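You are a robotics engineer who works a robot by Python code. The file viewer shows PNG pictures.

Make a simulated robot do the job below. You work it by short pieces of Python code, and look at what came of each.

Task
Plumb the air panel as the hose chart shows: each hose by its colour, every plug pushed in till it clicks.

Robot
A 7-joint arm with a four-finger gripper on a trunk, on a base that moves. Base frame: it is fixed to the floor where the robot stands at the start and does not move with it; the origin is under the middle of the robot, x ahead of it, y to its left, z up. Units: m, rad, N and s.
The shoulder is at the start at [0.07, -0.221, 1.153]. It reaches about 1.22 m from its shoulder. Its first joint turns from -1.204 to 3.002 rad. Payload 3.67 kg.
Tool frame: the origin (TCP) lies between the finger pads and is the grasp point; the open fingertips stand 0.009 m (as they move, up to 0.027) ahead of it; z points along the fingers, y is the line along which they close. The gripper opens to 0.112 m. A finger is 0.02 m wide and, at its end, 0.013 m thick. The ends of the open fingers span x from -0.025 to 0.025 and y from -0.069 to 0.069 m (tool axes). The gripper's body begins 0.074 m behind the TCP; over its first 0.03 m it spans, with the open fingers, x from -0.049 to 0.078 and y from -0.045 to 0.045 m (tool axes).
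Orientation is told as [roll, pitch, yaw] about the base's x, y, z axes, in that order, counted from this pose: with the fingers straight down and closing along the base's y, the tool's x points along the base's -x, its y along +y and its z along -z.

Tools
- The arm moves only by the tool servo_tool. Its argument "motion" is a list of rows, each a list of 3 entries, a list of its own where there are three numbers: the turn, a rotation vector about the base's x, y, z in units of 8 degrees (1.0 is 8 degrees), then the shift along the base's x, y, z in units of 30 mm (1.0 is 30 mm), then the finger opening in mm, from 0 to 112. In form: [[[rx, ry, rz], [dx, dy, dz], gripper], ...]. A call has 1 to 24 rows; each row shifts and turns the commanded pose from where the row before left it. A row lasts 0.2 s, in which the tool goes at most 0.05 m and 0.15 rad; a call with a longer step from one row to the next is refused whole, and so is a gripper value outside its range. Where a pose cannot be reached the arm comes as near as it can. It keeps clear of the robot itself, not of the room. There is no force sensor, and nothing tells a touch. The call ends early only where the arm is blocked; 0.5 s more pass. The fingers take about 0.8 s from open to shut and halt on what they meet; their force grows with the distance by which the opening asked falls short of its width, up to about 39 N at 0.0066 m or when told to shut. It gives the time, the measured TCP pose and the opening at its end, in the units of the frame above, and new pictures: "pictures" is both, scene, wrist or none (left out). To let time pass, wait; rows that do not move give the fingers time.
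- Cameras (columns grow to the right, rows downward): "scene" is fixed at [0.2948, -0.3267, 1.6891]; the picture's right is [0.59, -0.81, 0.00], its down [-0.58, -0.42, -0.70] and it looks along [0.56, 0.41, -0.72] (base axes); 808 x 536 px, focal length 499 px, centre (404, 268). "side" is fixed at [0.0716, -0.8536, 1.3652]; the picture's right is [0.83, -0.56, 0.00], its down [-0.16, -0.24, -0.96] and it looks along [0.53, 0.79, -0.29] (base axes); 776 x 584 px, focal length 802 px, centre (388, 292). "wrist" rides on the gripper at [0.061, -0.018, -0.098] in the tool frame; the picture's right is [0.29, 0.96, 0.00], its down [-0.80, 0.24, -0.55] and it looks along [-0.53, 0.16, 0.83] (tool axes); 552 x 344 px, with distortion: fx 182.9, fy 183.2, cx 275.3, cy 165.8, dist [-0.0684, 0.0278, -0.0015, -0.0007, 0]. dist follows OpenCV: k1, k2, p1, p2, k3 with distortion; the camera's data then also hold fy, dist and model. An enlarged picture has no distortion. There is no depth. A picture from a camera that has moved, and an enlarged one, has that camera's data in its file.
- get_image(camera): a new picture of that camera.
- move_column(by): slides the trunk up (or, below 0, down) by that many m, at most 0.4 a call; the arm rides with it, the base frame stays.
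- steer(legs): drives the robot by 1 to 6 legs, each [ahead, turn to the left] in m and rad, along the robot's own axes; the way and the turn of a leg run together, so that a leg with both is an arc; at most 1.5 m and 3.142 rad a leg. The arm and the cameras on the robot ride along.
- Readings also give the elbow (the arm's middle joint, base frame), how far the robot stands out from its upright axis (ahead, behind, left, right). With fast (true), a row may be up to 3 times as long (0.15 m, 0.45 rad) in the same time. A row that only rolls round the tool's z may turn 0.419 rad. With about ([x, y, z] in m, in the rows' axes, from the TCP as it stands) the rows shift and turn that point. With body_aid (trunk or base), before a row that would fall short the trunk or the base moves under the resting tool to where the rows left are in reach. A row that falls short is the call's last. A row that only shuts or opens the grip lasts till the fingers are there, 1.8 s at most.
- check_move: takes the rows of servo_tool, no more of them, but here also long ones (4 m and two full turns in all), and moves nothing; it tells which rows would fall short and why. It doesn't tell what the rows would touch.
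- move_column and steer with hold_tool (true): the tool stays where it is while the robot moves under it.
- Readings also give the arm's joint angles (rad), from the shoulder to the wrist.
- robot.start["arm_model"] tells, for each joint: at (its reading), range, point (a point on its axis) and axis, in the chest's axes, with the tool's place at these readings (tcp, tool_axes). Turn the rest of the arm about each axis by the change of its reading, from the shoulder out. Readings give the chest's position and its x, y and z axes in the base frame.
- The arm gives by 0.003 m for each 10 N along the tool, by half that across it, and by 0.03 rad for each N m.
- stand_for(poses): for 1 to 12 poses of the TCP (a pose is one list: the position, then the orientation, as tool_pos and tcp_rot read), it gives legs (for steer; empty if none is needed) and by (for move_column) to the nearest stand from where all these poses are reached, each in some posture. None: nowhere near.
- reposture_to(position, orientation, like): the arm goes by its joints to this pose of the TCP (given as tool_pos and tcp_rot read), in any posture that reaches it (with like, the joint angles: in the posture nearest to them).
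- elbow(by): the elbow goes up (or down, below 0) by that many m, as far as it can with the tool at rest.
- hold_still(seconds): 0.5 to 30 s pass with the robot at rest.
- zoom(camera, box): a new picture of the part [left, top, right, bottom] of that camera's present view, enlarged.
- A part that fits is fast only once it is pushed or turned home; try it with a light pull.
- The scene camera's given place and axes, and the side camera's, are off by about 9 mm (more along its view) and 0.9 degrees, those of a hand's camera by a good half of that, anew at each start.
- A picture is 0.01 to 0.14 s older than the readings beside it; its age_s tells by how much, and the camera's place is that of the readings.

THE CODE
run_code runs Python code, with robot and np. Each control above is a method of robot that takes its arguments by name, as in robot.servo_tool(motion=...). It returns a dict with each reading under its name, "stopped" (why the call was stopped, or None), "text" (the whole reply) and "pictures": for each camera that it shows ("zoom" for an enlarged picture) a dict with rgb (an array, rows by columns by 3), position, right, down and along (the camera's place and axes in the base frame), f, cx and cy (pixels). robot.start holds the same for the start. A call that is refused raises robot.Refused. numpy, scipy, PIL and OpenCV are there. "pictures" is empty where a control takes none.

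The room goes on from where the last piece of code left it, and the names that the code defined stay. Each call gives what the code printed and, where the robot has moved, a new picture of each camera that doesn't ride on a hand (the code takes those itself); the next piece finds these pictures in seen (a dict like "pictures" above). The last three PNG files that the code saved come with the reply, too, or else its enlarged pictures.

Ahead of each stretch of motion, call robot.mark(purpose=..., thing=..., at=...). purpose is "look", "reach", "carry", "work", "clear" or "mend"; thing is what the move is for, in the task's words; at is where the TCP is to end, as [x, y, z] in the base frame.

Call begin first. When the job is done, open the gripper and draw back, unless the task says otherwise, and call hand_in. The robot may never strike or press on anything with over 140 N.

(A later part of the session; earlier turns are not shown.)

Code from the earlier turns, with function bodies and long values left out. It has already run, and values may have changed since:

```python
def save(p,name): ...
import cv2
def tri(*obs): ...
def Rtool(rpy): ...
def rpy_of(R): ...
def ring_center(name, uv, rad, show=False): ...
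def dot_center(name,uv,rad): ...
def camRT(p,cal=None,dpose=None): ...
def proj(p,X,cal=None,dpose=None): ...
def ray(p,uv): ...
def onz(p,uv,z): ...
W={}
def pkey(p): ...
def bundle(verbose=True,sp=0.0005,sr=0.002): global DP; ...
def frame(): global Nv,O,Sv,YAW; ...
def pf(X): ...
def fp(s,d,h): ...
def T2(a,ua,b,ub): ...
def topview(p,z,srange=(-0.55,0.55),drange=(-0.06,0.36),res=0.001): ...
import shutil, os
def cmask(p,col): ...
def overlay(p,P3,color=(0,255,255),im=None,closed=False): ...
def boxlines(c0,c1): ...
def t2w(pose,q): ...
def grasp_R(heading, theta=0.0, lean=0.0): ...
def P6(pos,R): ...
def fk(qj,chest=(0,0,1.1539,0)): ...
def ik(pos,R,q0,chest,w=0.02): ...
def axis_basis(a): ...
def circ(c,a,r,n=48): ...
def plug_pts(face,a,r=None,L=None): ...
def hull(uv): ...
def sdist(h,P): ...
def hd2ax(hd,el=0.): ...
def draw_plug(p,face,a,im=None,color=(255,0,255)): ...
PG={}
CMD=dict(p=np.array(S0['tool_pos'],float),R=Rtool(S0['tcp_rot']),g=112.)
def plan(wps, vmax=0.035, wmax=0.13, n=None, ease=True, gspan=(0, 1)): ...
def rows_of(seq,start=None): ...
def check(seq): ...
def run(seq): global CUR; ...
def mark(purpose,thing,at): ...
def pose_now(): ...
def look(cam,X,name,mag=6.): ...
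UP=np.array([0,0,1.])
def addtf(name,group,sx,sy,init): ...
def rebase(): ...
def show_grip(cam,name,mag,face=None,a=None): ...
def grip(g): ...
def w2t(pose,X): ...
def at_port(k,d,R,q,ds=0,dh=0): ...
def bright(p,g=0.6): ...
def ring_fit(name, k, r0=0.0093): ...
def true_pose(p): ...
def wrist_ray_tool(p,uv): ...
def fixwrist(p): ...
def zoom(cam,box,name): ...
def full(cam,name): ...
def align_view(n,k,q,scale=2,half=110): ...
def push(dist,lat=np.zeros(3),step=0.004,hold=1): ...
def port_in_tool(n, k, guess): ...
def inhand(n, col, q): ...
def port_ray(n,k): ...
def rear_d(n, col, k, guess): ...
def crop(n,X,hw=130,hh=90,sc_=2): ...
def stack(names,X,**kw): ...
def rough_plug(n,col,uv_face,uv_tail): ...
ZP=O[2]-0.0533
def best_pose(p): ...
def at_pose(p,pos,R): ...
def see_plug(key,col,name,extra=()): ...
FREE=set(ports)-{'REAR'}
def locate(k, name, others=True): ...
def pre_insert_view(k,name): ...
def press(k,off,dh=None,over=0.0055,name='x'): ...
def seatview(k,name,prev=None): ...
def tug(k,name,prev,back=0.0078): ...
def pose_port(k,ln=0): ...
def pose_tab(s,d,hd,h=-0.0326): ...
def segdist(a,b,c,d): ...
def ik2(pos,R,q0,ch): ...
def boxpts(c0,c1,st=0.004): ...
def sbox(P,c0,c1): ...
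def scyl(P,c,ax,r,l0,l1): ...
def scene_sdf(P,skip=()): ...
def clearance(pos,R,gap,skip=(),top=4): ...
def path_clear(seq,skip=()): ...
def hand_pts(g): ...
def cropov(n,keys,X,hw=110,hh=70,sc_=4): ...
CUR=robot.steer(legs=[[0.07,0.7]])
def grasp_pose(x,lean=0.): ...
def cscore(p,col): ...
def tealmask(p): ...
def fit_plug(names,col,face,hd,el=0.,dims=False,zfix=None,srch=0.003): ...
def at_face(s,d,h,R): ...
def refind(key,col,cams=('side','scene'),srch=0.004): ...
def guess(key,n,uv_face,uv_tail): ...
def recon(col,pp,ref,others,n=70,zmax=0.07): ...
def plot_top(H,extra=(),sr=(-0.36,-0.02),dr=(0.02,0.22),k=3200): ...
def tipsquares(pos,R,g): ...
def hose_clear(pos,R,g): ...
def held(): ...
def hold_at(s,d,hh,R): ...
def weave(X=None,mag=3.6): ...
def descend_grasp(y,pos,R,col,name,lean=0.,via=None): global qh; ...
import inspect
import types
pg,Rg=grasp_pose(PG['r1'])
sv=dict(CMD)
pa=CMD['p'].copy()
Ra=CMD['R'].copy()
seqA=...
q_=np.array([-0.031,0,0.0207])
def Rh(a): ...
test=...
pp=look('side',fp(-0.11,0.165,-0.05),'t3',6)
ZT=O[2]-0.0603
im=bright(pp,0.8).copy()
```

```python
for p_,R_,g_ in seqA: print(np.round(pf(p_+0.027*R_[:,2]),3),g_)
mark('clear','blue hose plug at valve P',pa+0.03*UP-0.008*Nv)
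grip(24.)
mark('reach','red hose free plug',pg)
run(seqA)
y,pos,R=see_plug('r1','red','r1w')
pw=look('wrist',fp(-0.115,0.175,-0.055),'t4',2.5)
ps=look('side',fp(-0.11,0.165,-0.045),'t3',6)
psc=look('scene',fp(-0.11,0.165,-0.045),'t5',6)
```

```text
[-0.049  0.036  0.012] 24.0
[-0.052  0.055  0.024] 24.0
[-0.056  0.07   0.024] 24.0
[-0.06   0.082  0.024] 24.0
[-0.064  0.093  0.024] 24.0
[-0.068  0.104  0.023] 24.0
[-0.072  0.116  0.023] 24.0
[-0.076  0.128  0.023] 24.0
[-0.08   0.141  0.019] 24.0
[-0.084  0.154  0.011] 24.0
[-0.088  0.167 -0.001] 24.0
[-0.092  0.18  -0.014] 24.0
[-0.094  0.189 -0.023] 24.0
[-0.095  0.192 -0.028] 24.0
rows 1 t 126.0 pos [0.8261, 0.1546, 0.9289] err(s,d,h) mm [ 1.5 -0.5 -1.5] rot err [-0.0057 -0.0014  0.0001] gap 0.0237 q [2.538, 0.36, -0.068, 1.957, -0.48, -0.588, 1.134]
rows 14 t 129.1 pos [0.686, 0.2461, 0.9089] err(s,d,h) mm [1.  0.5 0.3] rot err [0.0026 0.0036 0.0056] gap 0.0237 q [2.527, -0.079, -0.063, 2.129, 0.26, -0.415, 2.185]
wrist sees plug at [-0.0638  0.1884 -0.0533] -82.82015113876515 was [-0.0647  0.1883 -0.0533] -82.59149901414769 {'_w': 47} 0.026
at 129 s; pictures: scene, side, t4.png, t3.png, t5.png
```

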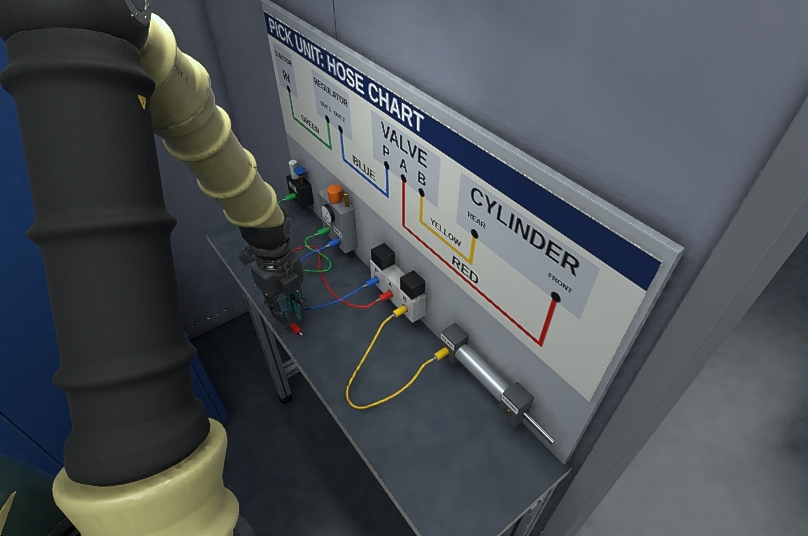

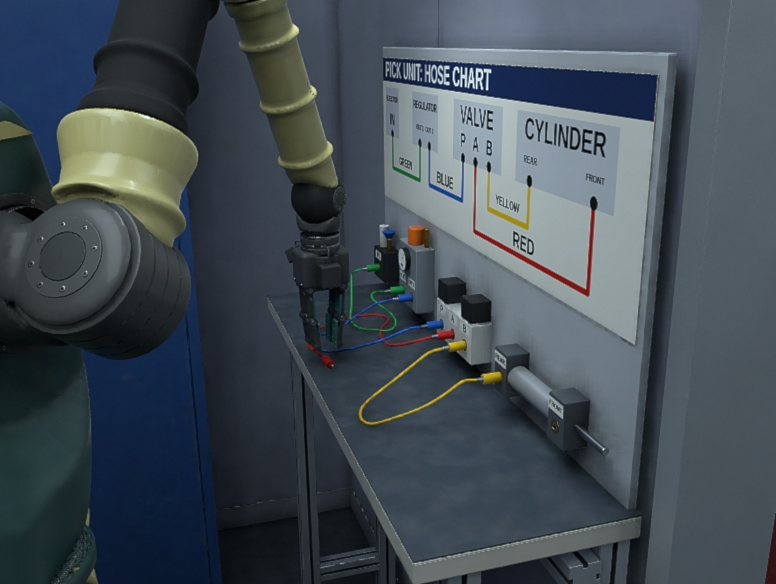

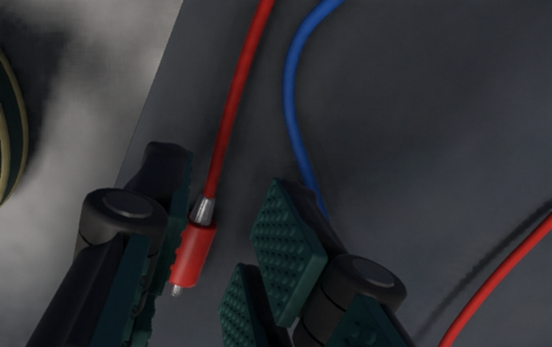

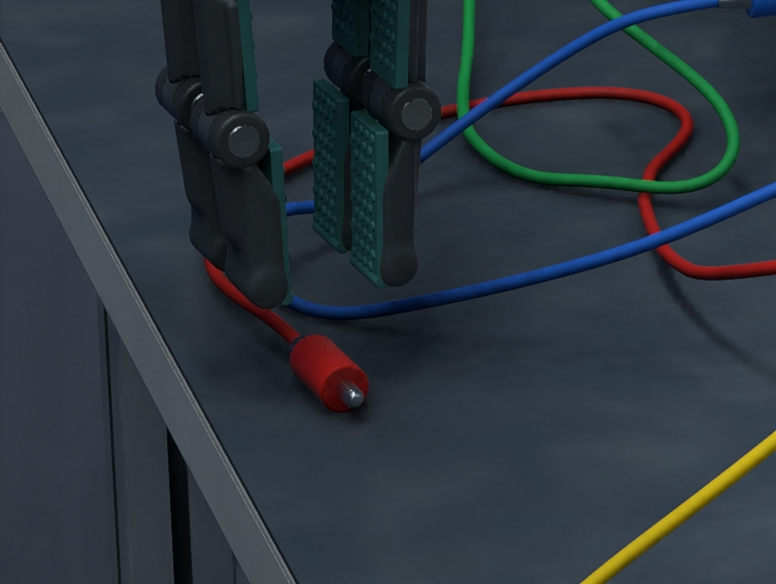

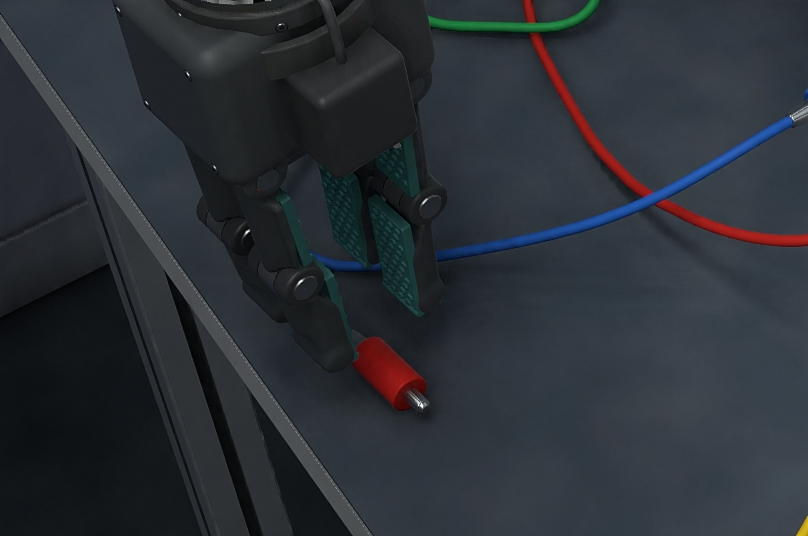

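```python
from scipy import ndimage as ndi
def bluemask(p):
    im=p['rgb'].astype(float); return (im[...,2]>1.6*im[...,0]+10)&(im[...,2]>1.25*im[...,1])&(im[...,2]>55)
ms=[ndi.distance_transform_edt(bluemask(p))-ndi.distance_transform_edt(~bluemask(p)) for p in (ps,psc,pw)]
pgy,Rgy=grasp_pose(y)
def val(i,p,X):
    uv=proj(p,X)-0.5; return ndi.map_coordinates(ms[i],[uv[...,1],uv[...,0]],order=1,cval=-99)
for u in (295,310,325,340,360,380,400,440,480,520):
    col_=np.where(bluemask(ps)[250:335,u])[0]
    v=250+col_.mean()+0.5
    hs=np.arange(0.002,0.04,0.0005); X=np.array([onz(ps,(u,v),ZT+h) for h in hs])
    a=val(1,psc,X); b=val(2,pw,X)
    out=[]
    for nm,c in (('scene',a),('wrist',b)):
        if c.max()>1: i=c.argmax(); out.append((nm,np.round(pf(X[i]),4),np.round((X[i]-pgy)@Rgy*1000,1)))
    print(u,round(v,1),out)
```

```text
295 300.5 [('scene', array([-0.1461,  0.1843, -0.0583]), array([50.1, 14.4, 25.7])), ('wrist', array([-0.1411,  0.1853, -0.0563]), array([45.3, 12.7, 23.7]))]
310 306.5 [('scene', array([-0.1376,  0.1817, -0.0573]), array([41.3, 15.9, 24.7])), ('wrist', array([-0.1363,  0.182 , -0.0568]), array([40.1, 15.5, 24.2]))]
325 309.5 [('scene', array([-0.1339,  0.1781, -0.0573]), array([37.2, 19. , 24.7])), ('wrist', array([-0.1314,  0.1786, -0.0563]), array([34.8, 18.1, 23.7]))]
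340 311.0 [('scene', array([-0.1301,  0.1745, -0.0568]), array([33. , 22.1, 24.2])), ('wrist', array([-0.1289,  0.1748, -0.0563]), array([31.8, 21.6, 23.7]))]
360 309.5 [('scene', array([-0.1232,  0.1702, -0.0543]), array([25.7, 25.5, 21.7])), ('wrist', array([-0.1244,  0.1699, -0.0548]), array([26.8, 26. , 22.2]))]
380 306.0 [('wrist', array([-0.1203,  0.1649, -0.0528]), array([22.1, 30.4, 20.2]))]
400 301.5 [('wrist', array([-0.1169,  0.1598, -0.0508]), array([18.1, 35.1, 18.2]))]
440 295.0 [('scene', array([-0.1071,  0.1504, -0.0463]), array([ 7.1, 43.2, 13.7]))]
480 287.5 [('scene', array([-0.0991,  0.1406, -0.0423]), array([-1.9, 51.9,  9.7]))]
520 278.5 [('scene', array([-0.0911,  0.1309, -0.0378]), array([-11.1,  60.5,   5.2]))]
at 129 s; pictures: none, as the robot has not moved
```

```python
mark('reach','red hose free plug',pgy)
CMD['p']=pos.copy(); CMD['R']=R.copy()
sq=plan([(pgy+0.016*UP-0.003*Rgy[:,0],Rgy,20.),(pgy,Rgy,20.)],vmax=0.014)
sq=[(a,b,20.) for a,b,c in sq]
run(sq)
grip(6.)
p=look('wrist',t2w(pose_now(),[-0.02,0,0.02]),'r1g',5); pos,R=best_pose(p); zq=(ZP-pos[2]+0.031*R[2,0])/R[2,2]
q,yw,nn,e=inhand('r1g','red',np.array([-0.031,0,zq])); print('in hand',q,yw,nn,round(e,3)); qh=np.array([q[0],0,q[2]])
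save(draw_plug(dict(p,rgb=bright(p,0.75)),t2w(p['pose'],q),-Rtool(p['pose'][1])[:,0]),'r1g.png')
ps=look('side',fp(-0.12,0.15,-0.04),'t3',5)
print(CUR['text'])
```

```text
rows 4 t 130.3 pos [0.6867, 0.2444, 0.8771] err(s,d,h) mm [ 1.5 -0.7  0.5] rot err [-0.0064 -0.0019  0.0006] gap 0.0193 q [2.468, -0.079, -0.061, 2.124, 0.274, -0.361, 2.182]
rows 1 t 130.9 pos [0.6868, 0.2443, 0.8771] err(s,d,h) mm [ 1.5 -0.8  0.5] rot err [-0.0064 -0.0019  0.0006] gap 0.0141 q [2.468, -0.079, -0.063, 2.124, 0.274, -0.361, 2.182]
in hand [-0.0308  0.0002  0.0211] 0.008446391576745642 42 0.043
t: 130.9
tool_pos: [0.6868, 0.2443, 0.8771]
tcp_rot: [0.003, -0.006, -1.742]
finger_gap: 0.0141
joint angles: [2.468, -0.079, -0.063, 2.124, 0.274, -0.361, 2.182]
elbow: [0.5075, 0.1546, 1.533]
joints allow a turn about the tool's z of: [1.047, -6.283]
trunk travel left (down, up): [-0.601, 0.239]
robot x, y, heading: [0.0659, 0.0213, 0.695]
stands out: [0.682, 0.28, 0.3, 0.3]
chest position: [0.0659, 0.0241, 1.1537]
chest axes: [[0.7678, 0.6407, -0.0001], [-0.6407, 0.7678, 0.0002], [0.0002, -0.0001, 1.0]]
at 131 s; pictures: scene, side, r1g.png, t3.png
```

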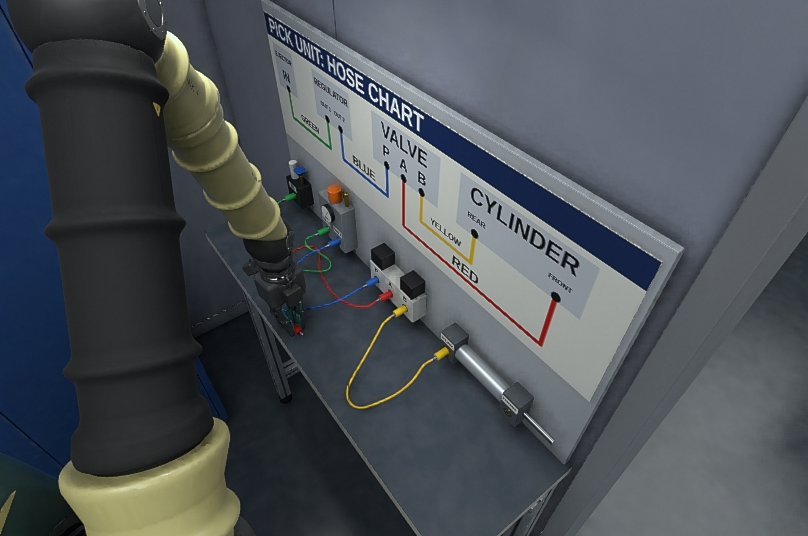

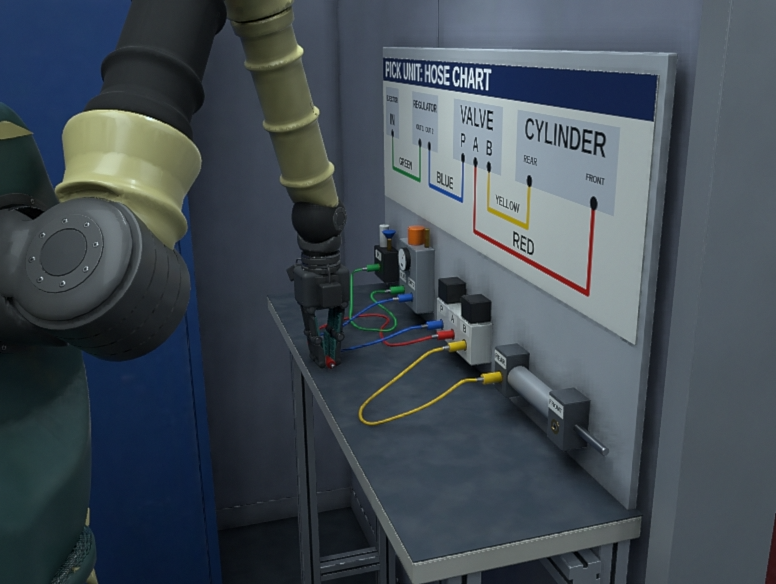

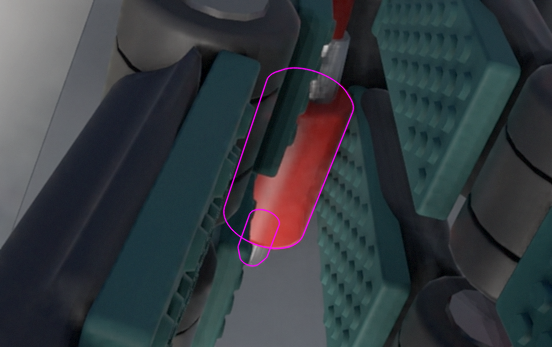

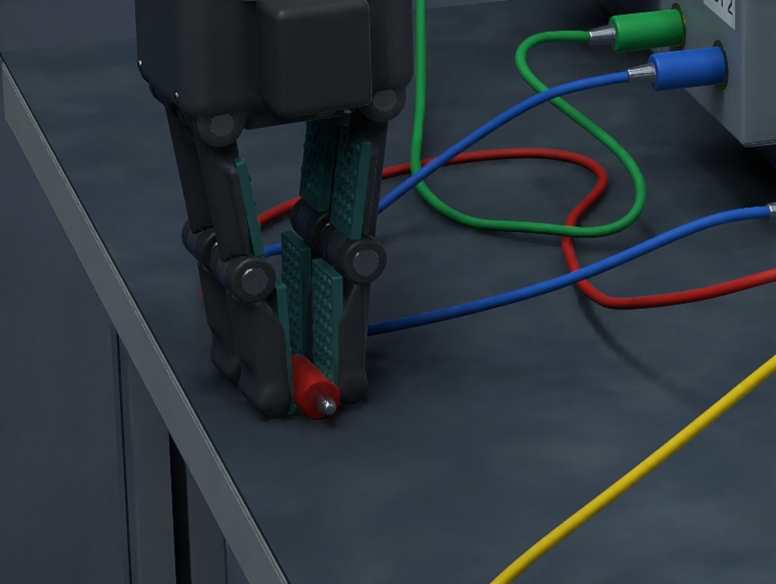

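```python
pc=CMD['p'].copy(); Ri=grasp_R(YAW)
wp=[(at_face(-0.045,0.186,-0.037,Rh(-83)),Rh(-83),None),(at_face(0.07,0.175,-0.022,Rh(-82)),Rh(-82),None),(at_face(0.22,0.15,-0.008,Rh(-66)),Rh(-66),None),(at_face(0.31,0.095,0.0,Rh(-36)),Rh(-36),None),(at_port('FRONT',0.034,Rh(-5),qh,-0.002,0.),Rh(-5),None),(at_port('FRONT',0.0145,Ri,qh),Ri,None)]
seq=plan(wp,vmax=0.026,wmax=0.125)
print(len(seq)); check(seq); path_clear(seq)
qj=np.array(CUR['joint angles']); ch=(0.0659,0.0241,1.1537,0.695)
for p_,R_,g_ in seq:
    qj,er_,mg=ik2(p_,R_,qj,ch); _,_,PP=fk(qj,ch)
    print(np.round(pf(p_+R_@qh),3),np.round(qj,2),round(mg.min(),2),'elbow',np.round(pf(PP[3]),2))
print(clearance(at_port('FRONT',0,Ri,qh),Ri,14))
```

```text
23
check: would fall short: row 12, 13 (row 12: joint 4 at its end (1 is at the shoulder); short by 0.018 m and 0.052 rad; another posture of the arm reaches the last pose; with body_aid the robot looks for a place from which the rows are in reach)
least clearance [((11.9, 'finger', 'table'), 0), ((18.7, 'knuckle', 'cyl'), 22), ((21.8, 'finger', 'table'), 1)]
[-0.055  0.187 -0.043] [ 2.49 -0.05 -0.06  2.14  0.22 -0.36  2.21] 0.35 elbow [0.06 0.33 0.64]
[-0.032  0.185 -0.034] [ 2.53 -0.03 -0.08  2.19  0.21 -0.35  2.2 ] 0.33 elbow [0.08 0.33 0.65]
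[-0.007  0.182 -0.029] [ 2.55 -0.01 -0.1   2.23  0.19 -0.33  2.17] 0.28 elbow [0.09 0.32 0.66]
[ 0.018  0.18  -0.027] [ 2.57  0.02 -0.13  2.27  0.18 -0.31  2.15] 0.24 elbow [0.11 0.32 0.66]
[ 0.044  0.178 -0.024] [ 2.59  0.04 -0.15  2.31  0.15 -0.28  2.13] 0.2 elbow [0.13 0.31 0.67]
[ 0.069  0.175 -0.022] [ 2.61  0.07 -0.19  2.35  0.13 -0.26  2.1 ] 0.16 elbow [0.14 0.3  0.67]
[ 0.094  0.173 -0.019] [ 2.63  0.08 -0.23  2.39  0.19 -0.25  1.98] 0.13 elbow [0.15 0.3  0.68]
[ 0.119  0.17  -0.017] [ 2.64  0.06 -0.29  2.42  0.36 -0.24  1.74] 0.09 elbow [0.15 0.31 0.68]
[ 0.144  0.168 -0.015] [ 2.64  0.03 -0.36  2.46  0.61 -0.25  1.41] 0.06 elbow [0.14 0.32 0.69]
[ 0.169  0.164 -0.012] [ 2.63 -0.01 -0.44  2.48  0.84 -0.29  1.07] 0.03 elbow [0.13 0.33 0.68]
[ 0.194  0.159 -0.01 ] [ 2.64  0.02 -0.49  2.48  0.79 -0.3   1.  ] 0.03 elbow [0.14 0.32 0.68]
[ 0.218  0.151 -0.008] [ 2.65  0.06 -0.54  2.48  0.73 -0.31  0.93] 0.03 elbow [0.16 0.31 0.69]
[ 0.241  0.141 -0.006] [ 2.66  0.08 -0.61  2.48  0.73 -0.32  0.78] 0.03 elbow [0.17 0.3  0.69]
[ 0.262  0.129 -0.004] [ 2.65  0.09 -0.68  2.48  0.78 -0.34  0.55] 0.03 elbow [0.17 0.29 0.69]
[ 0.282  0.116 -0.002] [ 2.64  0.09 -0.75  2.48  0.84 -0.37  0.31] 0.03 elbow [0.18 0.29 0.68]
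[ 0.299  0.104 -0.   ] [ 2.63  0.1  -0.81  2.48  0.89 -0.38  0.09] 0.03 elbow [0.18 0.28 0.68]
[0.313 0.093 0.   ] [ 2.63  0.11 -0.85  2.48  0.93 -0.39 -0.12] 0.03 elbow [0.18 0.28 0.68]
[0.322 0.081 0.   ] [ 2.62  0.12 -0.89  2.48  0.98 -0.4  -0.32] 0.03 elbow [0.18 0.27 0.68]
[0.328 0.068 0.   ] [ 2.62  0.14 -0.92  2.47  0.96 -0.4  -0.45] 0.05 elbow [0.19 0.26 0.68]
[0.333 0.054 0.   ] [ 2.62  0.16 -0.93  2.44  0.93 -0.41 -0.56] 0.07 elbow [0.2  0.25 0.67]
[0.337 0.038 0.   ] [ 2.62  0.19 -0.95  2.4   0.88 -0.42 -0.66] 0.11 elbow [0.2  0.24 0.67]
[0.34  0.022 0.   ] [ 2.62  0.21 -0.96  2.37  0.83 -0.43 -0.7 ] 0.14 elbow [0.21 0.24 0.67]
[0.34  0.014 0.   ] [ 2.62  0.22 -0.96  2.35  0.82 -0.43 -0.72] 0.16 elbow [0.21 0.23 0.67]
[(4.2, 'knuckle', 'cyl'), (5.7, 'finger', 'cyl'), (14.7, 'back', 'panel'), (16.9, 'wrist', 'panel')]
at 131 s; pictures: scene, side
```

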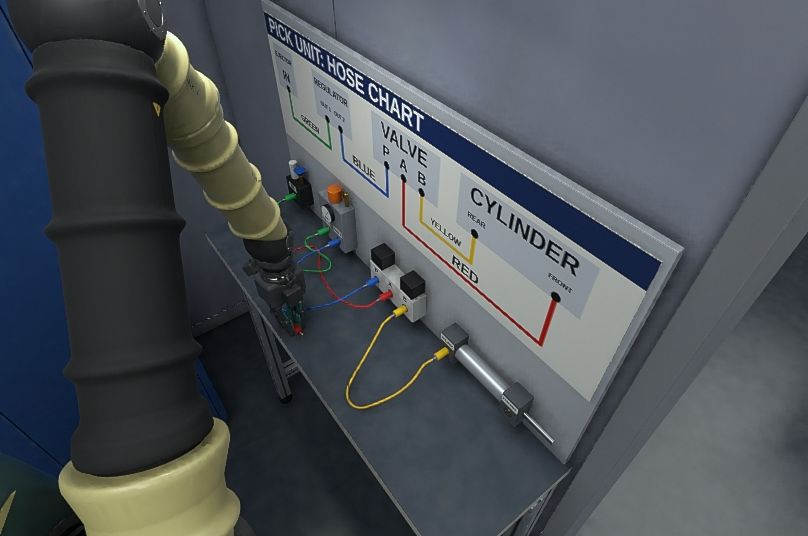

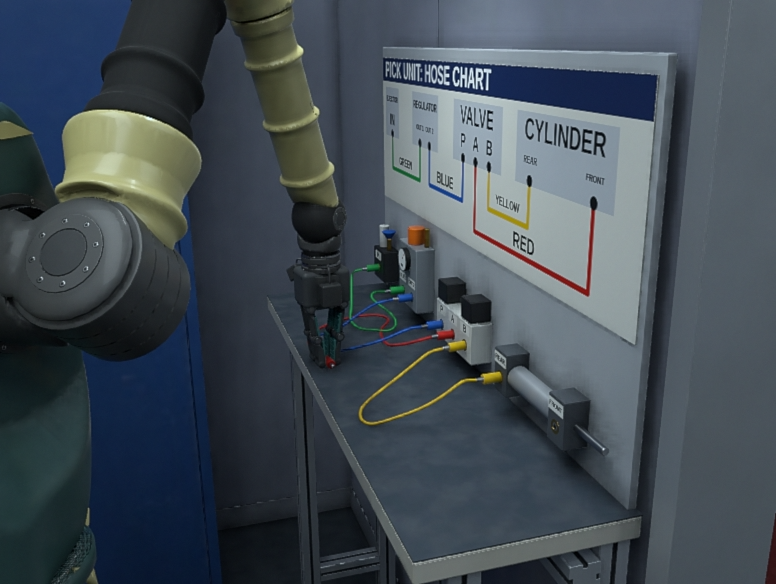

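```python
wp=[(at_face(-0.045,0.185,-0.037,Rh(-82)),Rh(-82),None),(at_face(0.06,0.15,-0.012,Rh(-76)),Rh(-76),None),(at_face(0.165,0.10,0.016,Rh(-70)),Rh(-70),None),(at_face(0.275,0.068,0.014,Rh(-55)),Rh(-55),None),(at_port('FRONT',0.036,Rh(-12),qh,-0.006,0.003),Rh(-12),None),(at_port('FRONT',0.0145,Ri,qh),Ri,None)]
seq=plan(wp,vmax=0.027,wmax=0.125)
print(len(seq)); check(seq); path_clear(seq)
qj=np.array(CUR['joint angles'])
for p_,R_,g_ in seq:
    qj,er_,mg=ik2(p_,R_,qj,ch); _,_,PP=fk(qj,ch)
    print(np.round(pf(p_+R_@qh),3),np.round(pf(p_+0.027*R_[:,2]),3),np.round(qj,2),round(mg.min(),2),'elbow',np.round(pf(PP[3]),2),clearance(p_,R_,14)[0])
```

```text
24
check: every row is in reach
least clearance [((11.8, 'finger', 'table'), 0), ((18.7, 'knuckle', 'cyl'), 23), ((22.1, 'knuckle', 'cyl'), 22)]
[-0.054  0.187 -0.044] [-0.085  0.191 -0.049] [ 2.49 -0.05 -0.06  2.14  0.22 -0.36  2.2 ] 0.35 elbow [0.06 0.33 0.64] (11.8, 'finger', 'table')
[-0.032  0.181 -0.032] [-0.063  0.185 -0.038] [ 2.53 -0.03 -0.08  2.18  0.2  -0.35  2.17] 0.33 elbow [0.08 0.33 0.65] (23.5, 'finger', 'table')
[-0.008  0.173 -0.025] [-0.039  0.178 -0.031] [ 2.55  0.   -0.11  2.22  0.17 -0.34  2.14] 0.3 elbow [0.1  0.32 0.66] (30.0, 'finger', 'table')
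[ 0.016  0.165 -0.021] [-0.014  0.171 -0.027] [ 2.58  0.03 -0.14  2.25  0.14 -0.33  2.1 ] 0.26 elbow [0.12 0.31 0.66] (34.7, 'finger', 'table')
[ 0.04   0.157 -0.016] [ 0.01   0.164 -0.022] [ 2.6   0.06 -0.17  2.28  0.1  -0.32  2.06] 0.23 elbow [0.13 0.3  0.67] (39.0, 'finger', 'table')
[ 0.064  0.149 -0.011] [ 0.034  0.156 -0.017] [ 2.62  0.08 -0.21  2.31  0.12 -0.31  1.98] 0.21 elbow [0.15 0.3  0.68] (44.4, 'finger', 'table')
[ 0.087  0.139 -0.004] [ 0.057  0.147 -0.01 ] [ 2.64  0.05 -0.28  2.33  0.28 -0.33  1.75] 0.19 elbow [0.15 0.31 0.68] (51.6, 'finger', 'table')
[0.109 0.127 0.004] [ 0.079  0.136 -0.002] [ 2.64 -0.   -0.37  2.34  0.51 -0.37  1.46] 0.17 elbow [0.13 0.33 0.68] (59.4, 'finger', 'table')
[0.131 0.115 0.011] [0.101 0.125 0.005] [ 2.63 -0.04 -0.46  2.35  0.66 -0.42  1.25] 0.16 elbow [0.12 0.35 0.68] (66.4, 'finger', 'table')
[0.154 0.104 0.015] [0.125 0.114 0.01 ] [ 2.62 -0.05 -0.52  2.36  0.72 -0.44  1.11] 0.15 elbow [0.12 0.35 0.68] (61.0, 'finger', 'plugREAR')
[0.178 0.096 0.016] [0.149 0.107 0.01 ] [ 2.62 -0.03 -0.58  2.37  0.75 -0.44  0.99] 0.14 elbow [0.12 0.34 0.68] (44.5, 'finger', 'plugREAR')
[0.203 0.089 0.016] [0.174 0.101 0.01 ] [ 2.62 -0.01 -0.63  2.39  0.78 -0.44  0.86] 0.13 elbow [0.13 0.33 0.68] (37.1, 'finger', 'plugREAR')
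[0.227 0.082 0.015] [0.2   0.096 0.009] [ 2.62  0.01 -0.68  2.4   0.8  -0.44  0.73] 0.12 elbow [0.14 0.32 0.68] (40.1, 'finger', 'plugREAR')
[0.252 0.075 0.015] [0.225 0.091 0.009] [ 2.62  0.04 -0.74  2.41  0.82 -0.44  0.59] 0.11 elbow [0.15 0.31 0.68] (47.2, 'finger', 'plugREAR')
[0.276 0.068 0.014] [0.25  0.086 0.008] [ 2.62  0.06 -0.79  2.41  0.84 -0.44  0.43] 0.1 elbow [0.16 0.3  0.68] (50.3, 'knuckle', 'cyl')
[0.293 0.06  0.013] [0.27  0.081 0.007] [ 2.62  0.09 -0.83  2.41  0.84 -0.44  0.25] 0.1 elbow [0.17 0.28 0.68] (44.8, 'knuckle', 'cyl')
[0.305 0.054 0.011] [0.284 0.077 0.005] [ 2.62  0.11 -0.86  2.41  0.85 -0.44  0.09] 0.1 elbow [0.18 0.28 0.68] (41.3, 'knuckle', 'cyl')
[0.313 0.049 0.009] [0.296 0.075 0.003] [ 2.62  0.12 -0.88  2.41  0.85 -0.43 -0.06] 0.1 elbow [0.18 0.27 0.68] (38.8, 'knuckle', 'cyl')
[0.32  0.045 0.007] [0.306 0.072 0.001] [ 2.62  0.14 -0.9   2.41  0.86 -0.43 -0.2 ] 0.11 elbow [0.19 0.26 0.68] (37.0, 'knuckle', 'cyl')
[0.326 0.041 0.005] [ 0.315  0.07  -0.001] [ 2.62  0.16 -0.92  2.4   0.86 -0.43 -0.35] 0.11 elbow [0.19 0.26 0.67] (35.8, 'knuckle', 'cyl')
[0.333 0.037 0.003] [ 0.325  0.067 -0.002] [ 2.62  0.17 -0.94  2.4   0.86 -0.43 -0.49] 0.11 elbow [0.2  0.25 0.67] (34.8, 'knuckle', 'cyl')
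[0.338 0.029 0.002] [ 0.334  0.06  -0.004] [ 2.62  0.19 -0.95  2.39  0.85 -0.43 -0.62] 0.13 elbow [0.21 0.24 0.67] (30.1, 'knuckle', 'cyl')
[0.34  0.019 0.001] [ 0.339  0.049 -0.005] [ 2.62  0.21 -0.96  2.36  0.82 -0.43 -0.69] 0.15 elbow [0.21 0.23 0.67] (22.1, 'knuckle', 'cyl')
[0.34  0.014 0.   ] [ 0.34   0.045 -0.006] [ 2.62  0.22 -0.96  2.35  0.81 -0.43 -0.71] 0.16 elbow [0.21 0.23 0.67] (18.7, 'knuckle', 'cyl')
at 131 s; pictures: scene, side
```

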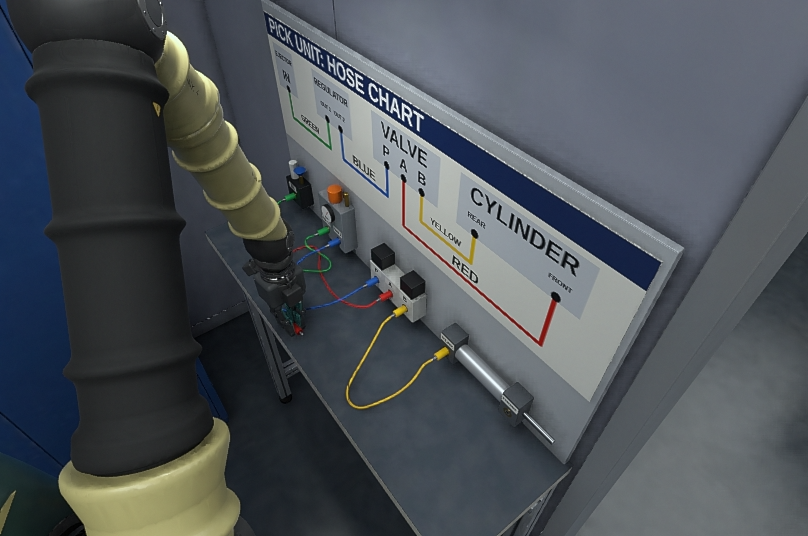

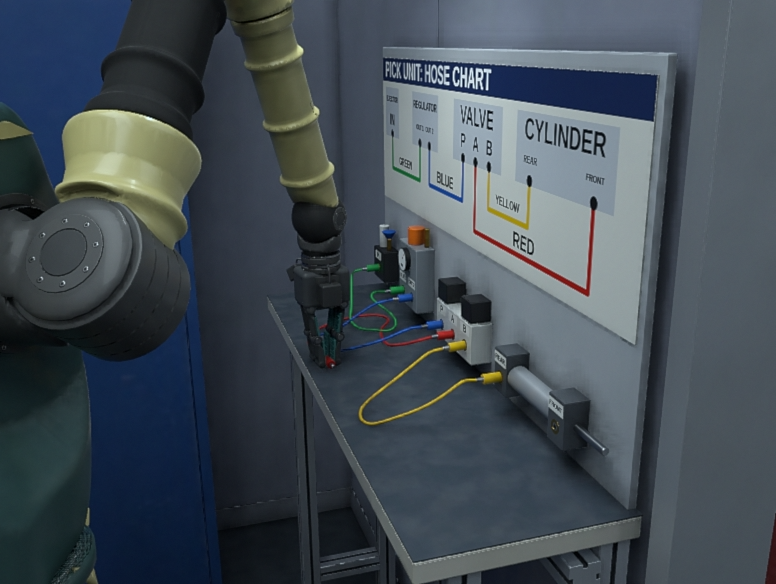

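```python
mark('carry','red hose plug to cylinder FRONT',at_port('FRONT',0,Ri,qh))
run(seq)
print(pf(np.array(CUR['elbow'])))
pos,R,off=pre_insert_view('FRONT','fa')
print(off)
```

```text
rows 24 t 136.1 pos [0.6993, -0.2129, 0.9304] err(s,d,h) mm [0.1 0.5 0.1] rot err [ 0.0012  0.0007 -0.0009] gap 0.0141 q [2.964, 0.471, -0.862, 2.354, -0.478, -0.342, 0.504]
[0.4178 0.2216 0.6798]
rings [('FRONT', 52)] cost 0.19 shift [-0.1  0.4 -0.1  0.1  0.1  0.1] face offset s,d,h mm [-0.62 14.34 -0.29]
[-0.0006  0.0143 -0.0003]
at 136 s; pictures: scene, side, fas.png, faal.png
```

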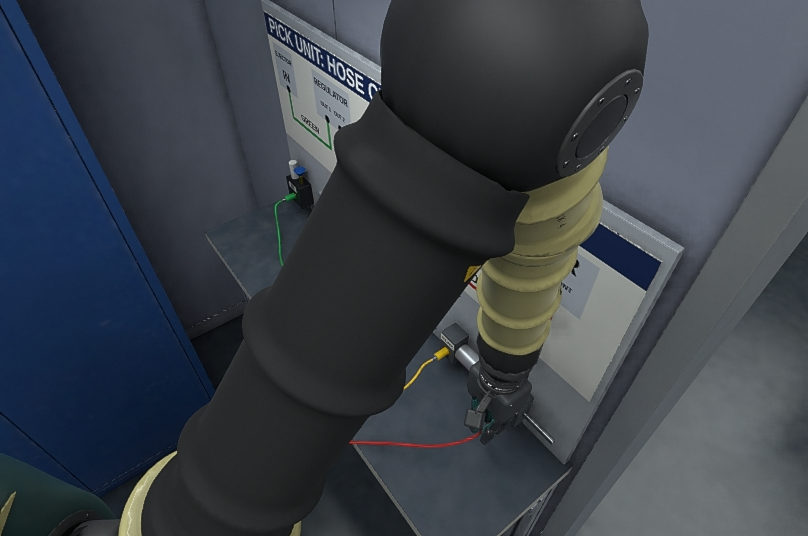

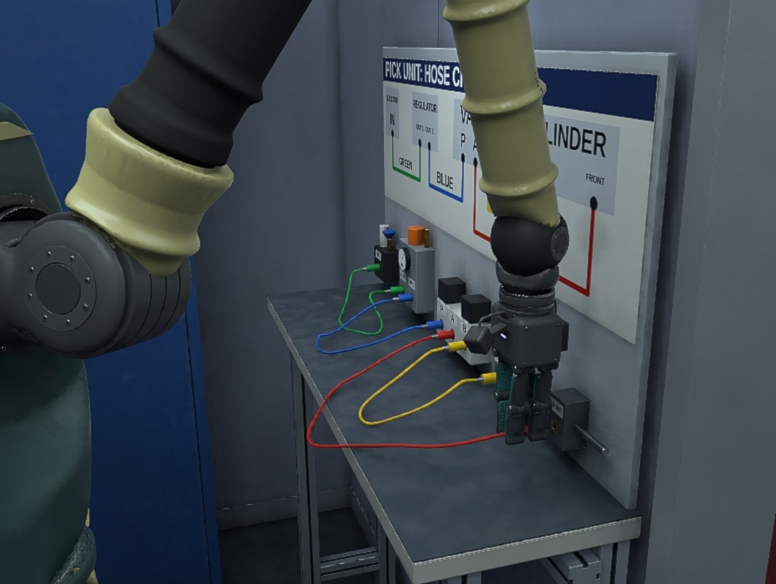

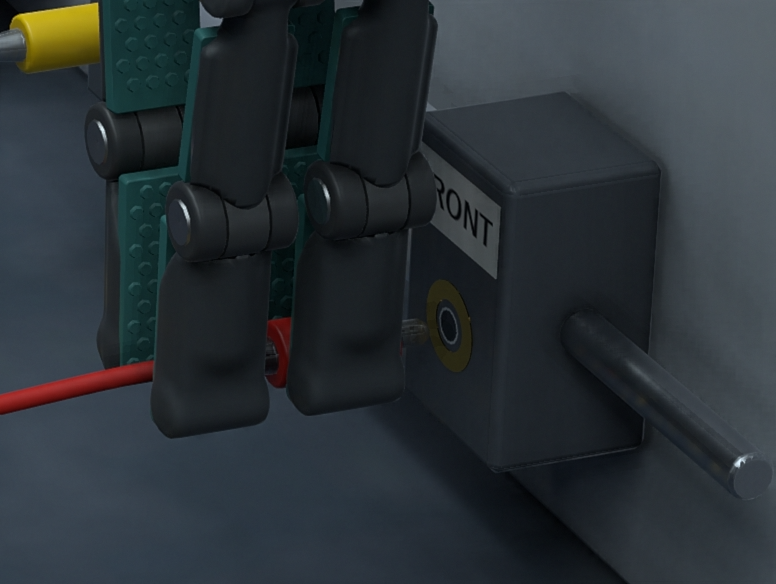

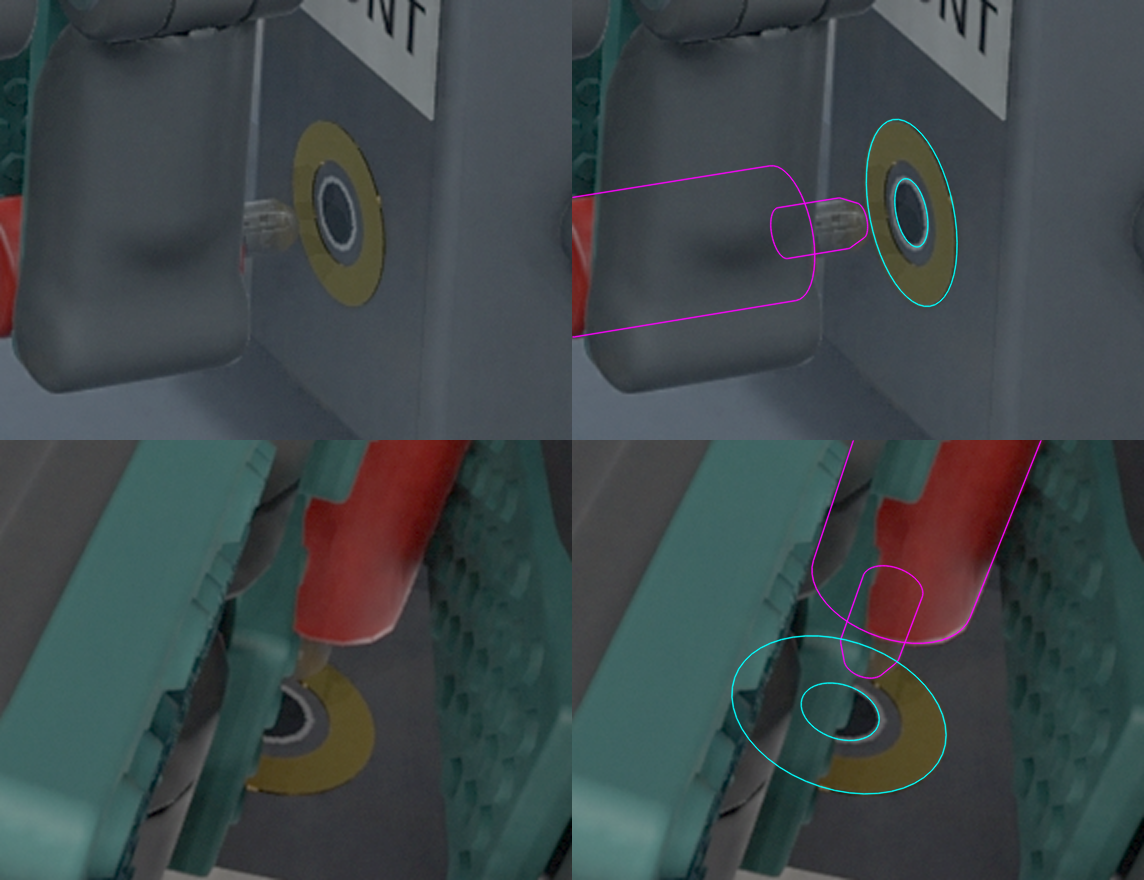

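```python
tst=[(CMD['p']+0.0006*Sv+0.0003*UP+Nv*d_,CMD['R'],CMD['g']) for d_ in (0.003,0.007,0.011,0.015,0.0198)]
txt=robot.check_move(motion=rows_of(tst))['text']; print(txt)
if 'every row is in reach' in txt:
    mark('work','press red hose plug into cylinder FRONT',at_port('FRONT',0,Ri,qh))
    press('FRONT',off,dh=-0.0003,name='fb')
```

```text
every row is in reach
rows 7 t 137.6 pos [0.7135, -0.2175, 0.9301] err(s,d,h) mm [-0.3  5.4 -0.5] rot err [0.0045 0.008  0.0021] gap 0.0137 q [2.943, 0.476, -0.866, 2.316, -0.394, -0.367, 0.414]
at 138 s; pictures: scene, side, fb.png
```

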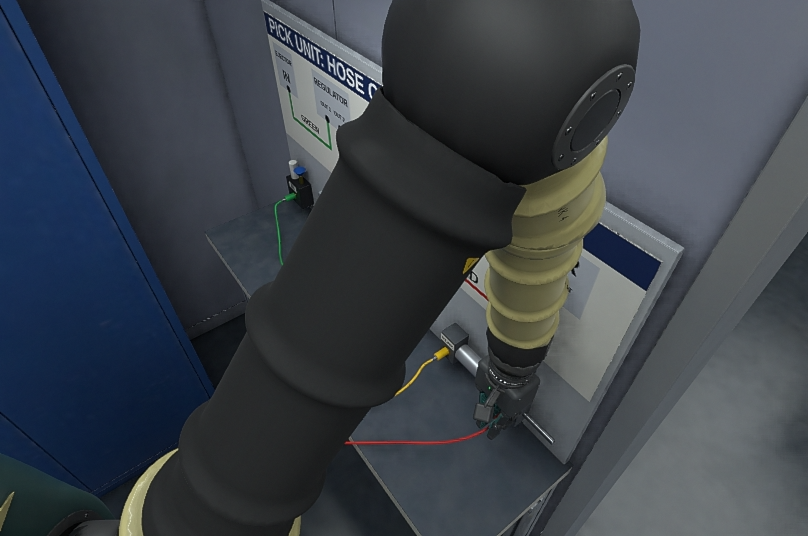

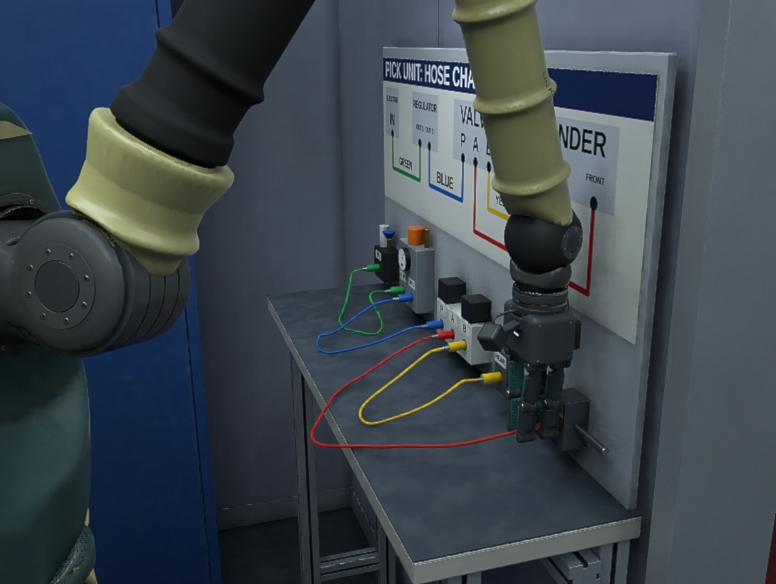

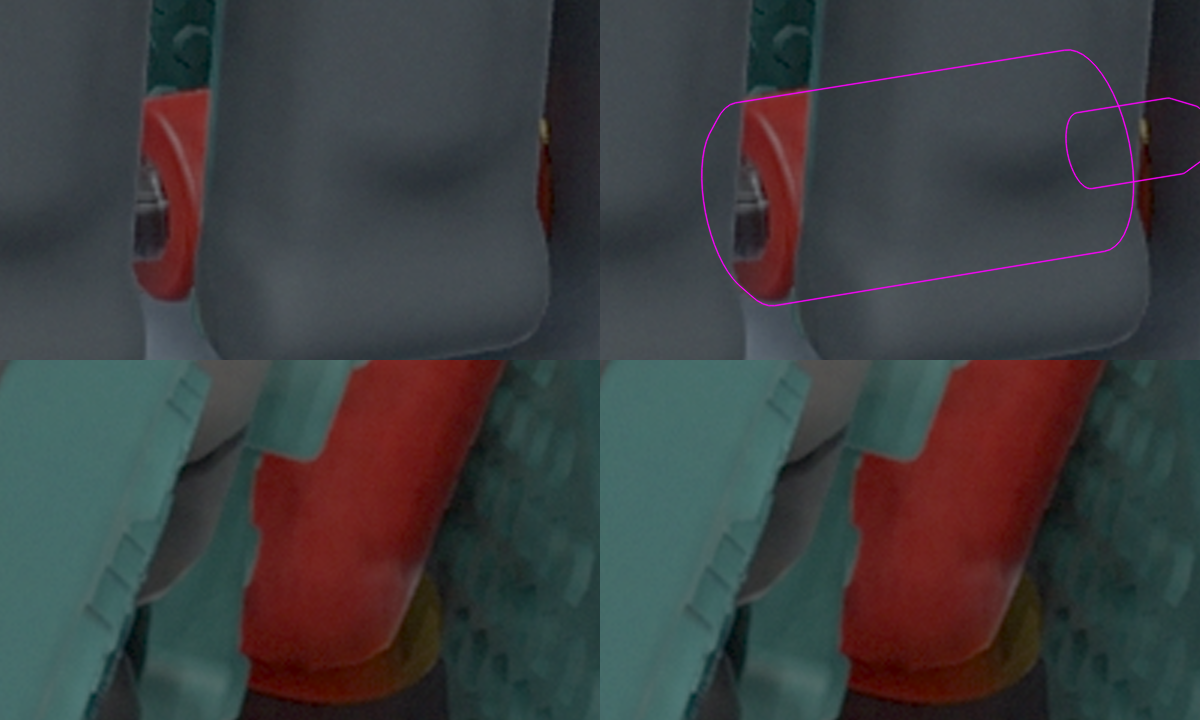

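```python
tug('FRONT','fc','fb')
pa=CMD['p'].copy(); Ra=CMD['R'].copy(); sv=dict(CMD); CMD['g']=30.
seqB=plan([(pa+0.03*UP-0.008*Nv,Ra,30.),(pa+0.13*UP-0.05*Nv-0.05*Sv,Ra,45.)],vmax=0.035)
CMD.update(sv); FREE.discard('FRONT')
print(len(seqB)); check(seqB); path_clear(seqB)
qj=np.array(CUR['joint angles'])
for p_,R_,g_ in seqB:
    qj,er_,mg=ik2(p_,R_,qj,ch); print(np.round(pf(p_+0.027*R_[:,2]),3),np.round(qj,2),round(er_,3),round(mg.min(),2))
```

```text
rows 3 t 138.3 pos [0.7133, -0.2174, 0.9296] err(s,d,h) mm [-0.4 -2.1 -1. ] rot err [ 0.003  -0.0072  0.0012] gap 0.0137 q [2.941, 0.466, -0.867, 2.327, -0.396, -0.344, 0.417]
6
check: every row is in reach
least clearance [((12.6, 'finger', 'plugFRONT'), 0), ((23.0, 'finger', 'cyl'), 1), ((42.4, 'back', 'panel'), 2)]
[0.341 0.038 0.012] [ 2.64  0.2  -0.98  2.34  0.73 -0.47 -0.64] 0.002 0.18
[0.338 0.047 0.044] [ 2.62  0.09 -1.03  2.35  0.79 -0.58 -0.7 ] 0.002 0.16
[0.328 0.058 0.074] [ 2.62  0.   -1.06  2.37  0.79 -0.66 -0.68] 0.002 0.15
[0.312 0.071 0.101] [ 2.63 -0.08 -1.07  2.38  0.77 -0.73 -0.63] 0.002 0.14
[0.298 0.079 0.118] [ 2.66 -0.13 -1.06  2.38  0.73 -0.76 -0.58] 0.002 0.13
[0.291 0.083 0.124] [ 2.67 -0.15 -1.05  2.38  0.72 -0.77 -0.55] 0.002 0.13
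at 138 s; pictures: scene, side, fc.png
```

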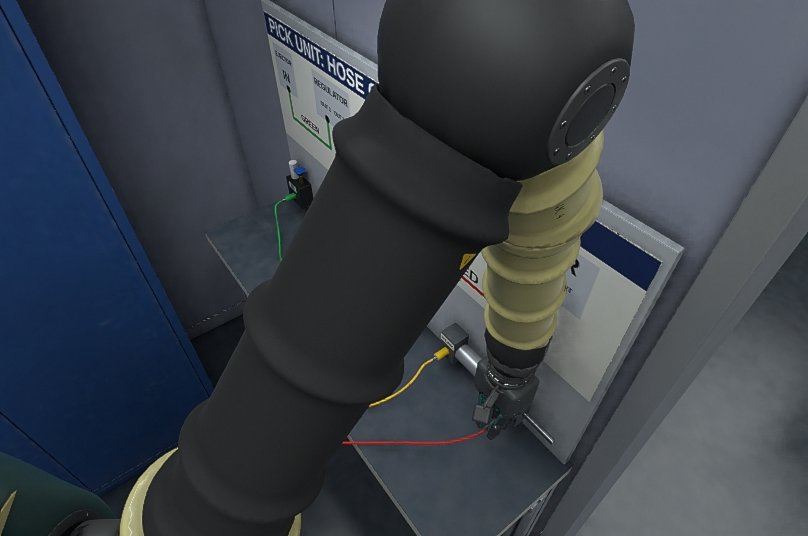

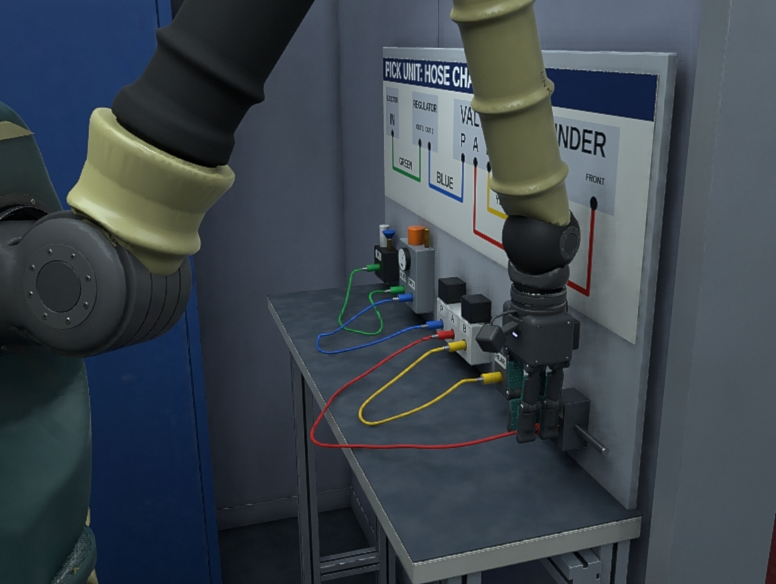

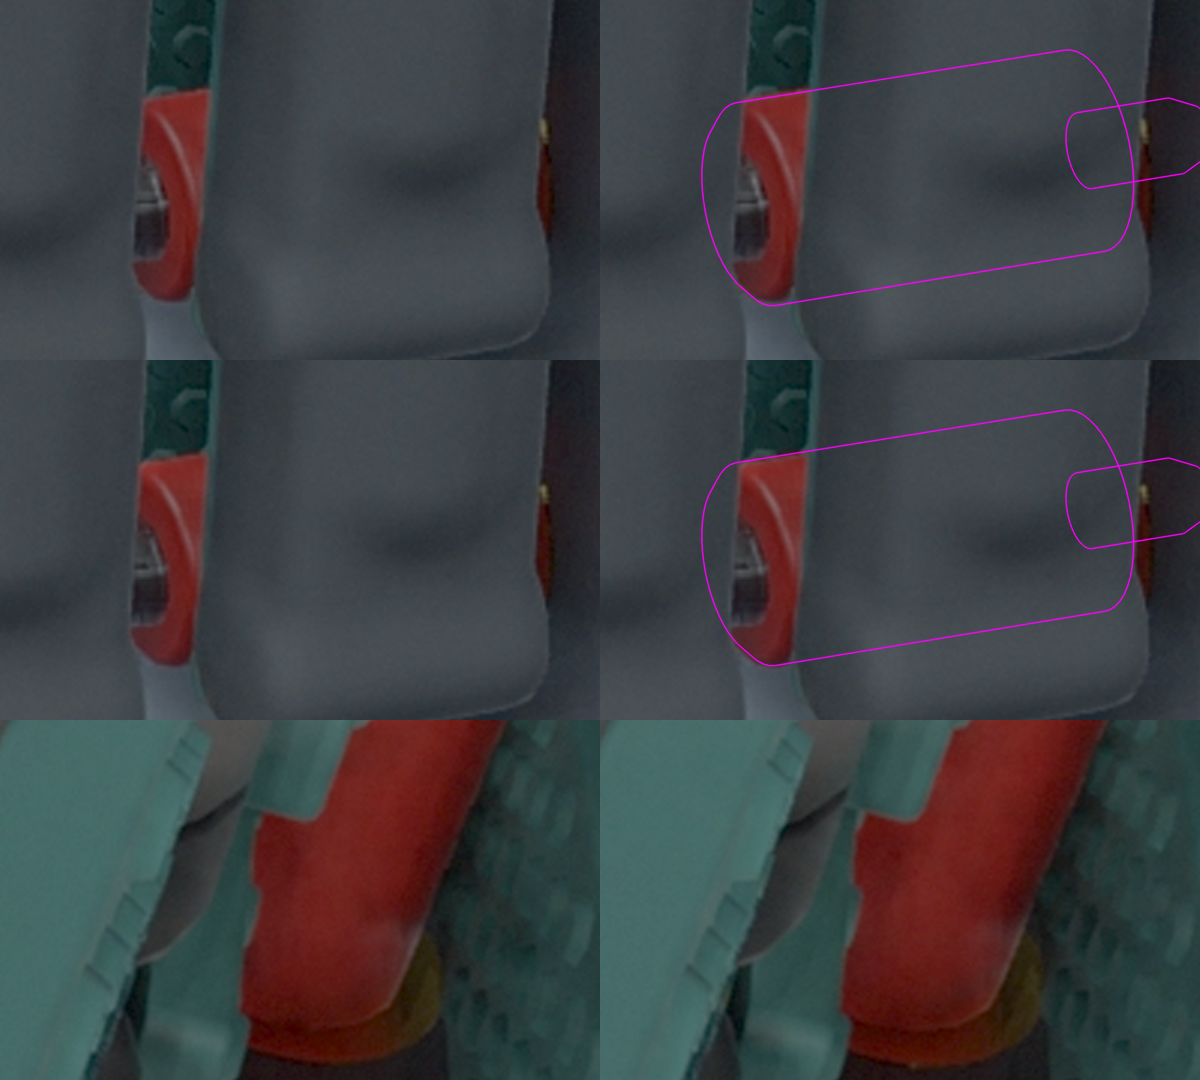

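```python
sv=dict(CMD); CMD['g']=30.
endp=pa+0.16*UP-0.06*Nv-0.10*Sv
seqB=plan([(pa+0.03*UP-0.008*Nv,Ra,30.),(endp,Ra,60.)],vmax=0.035)
CMD.update(sv)
txt=robot.check_move(motion=rows_of(seqB))['text']; print(txt); path_clear(seqB)
if 'every row is in reach' in txt:
    mark('clear','red hose plug at cylinder FRONT',endp)
    grip(30.)
    run(seqB)
    tiles=[]
    for k in ('IN','OUT1','OUT2','P','A','B','REAR','FRONT'):
        p=look('side',W[k]-0.013*Nv,'z',6); os.remove('z.png')
        im=bright(p,0.8); ov=draw_plug(dict(p,rgb=im.copy()),W[k],Nv)
        u,v=proj(p,W[k]-0.013*Nv); sc=np.linalg.norm(proj(p,W[k]+0.01*UP)-proj(p,W[k]))/10
        hw,hh=30*sc,20*sc
        M=np.array([[150/hw,0,150-u*150/hw],[0,150/hw,100-v*150/hw]])
        t=[cv2.warpAffine(np.ascontiguousarray(x),M,(300,200),flags=cv2.INTER_CUBIC) for x in (im,ov)]
        cv2.putText(t[0],k,(4,18),0,0.6,(255,255,255),1,cv2.LINE_AA); tiles.append(np.hstack(t))
    save(np.vstack([np.hstack(tiles[i:i+2]) for i in range(0,8,2)]),'final_plugs.png')
    zoom('side',[280,30,690,470],'final_all')
```

```text
every row is in reach
least clearance [((11.9, 'finger', 'plugFRONT'), 0), ((21.0, 'finger', 'cyl'), 1), ((38.7, 'back', 'panel'), 2)]
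rows 1 t 139.1 pos [0.7113, -0.2183, 0.9307] err(s,d,h) mm [ 1.1 -0.5  0.1] rot err [ 0.003  -0.0072  0.0012] gap 0.0297 q [2.943, 0.464, -0.869, 2.332, -0.396, -0.342, 0.417]
rows 8 t 141.7 pos [0.6814, -0.1026, 1.0904] err(s,d,h) mm [-0.8  2.  -0.2] rot err [ 0.002  -0.0037  0.0021] gap 0.0602 q [2.92, -0.08, -0.801, 2.363, 0.335, -0.703, -0.049]
at 142 s; pictures: scene, side, final_plugs.png, final_all.png
```

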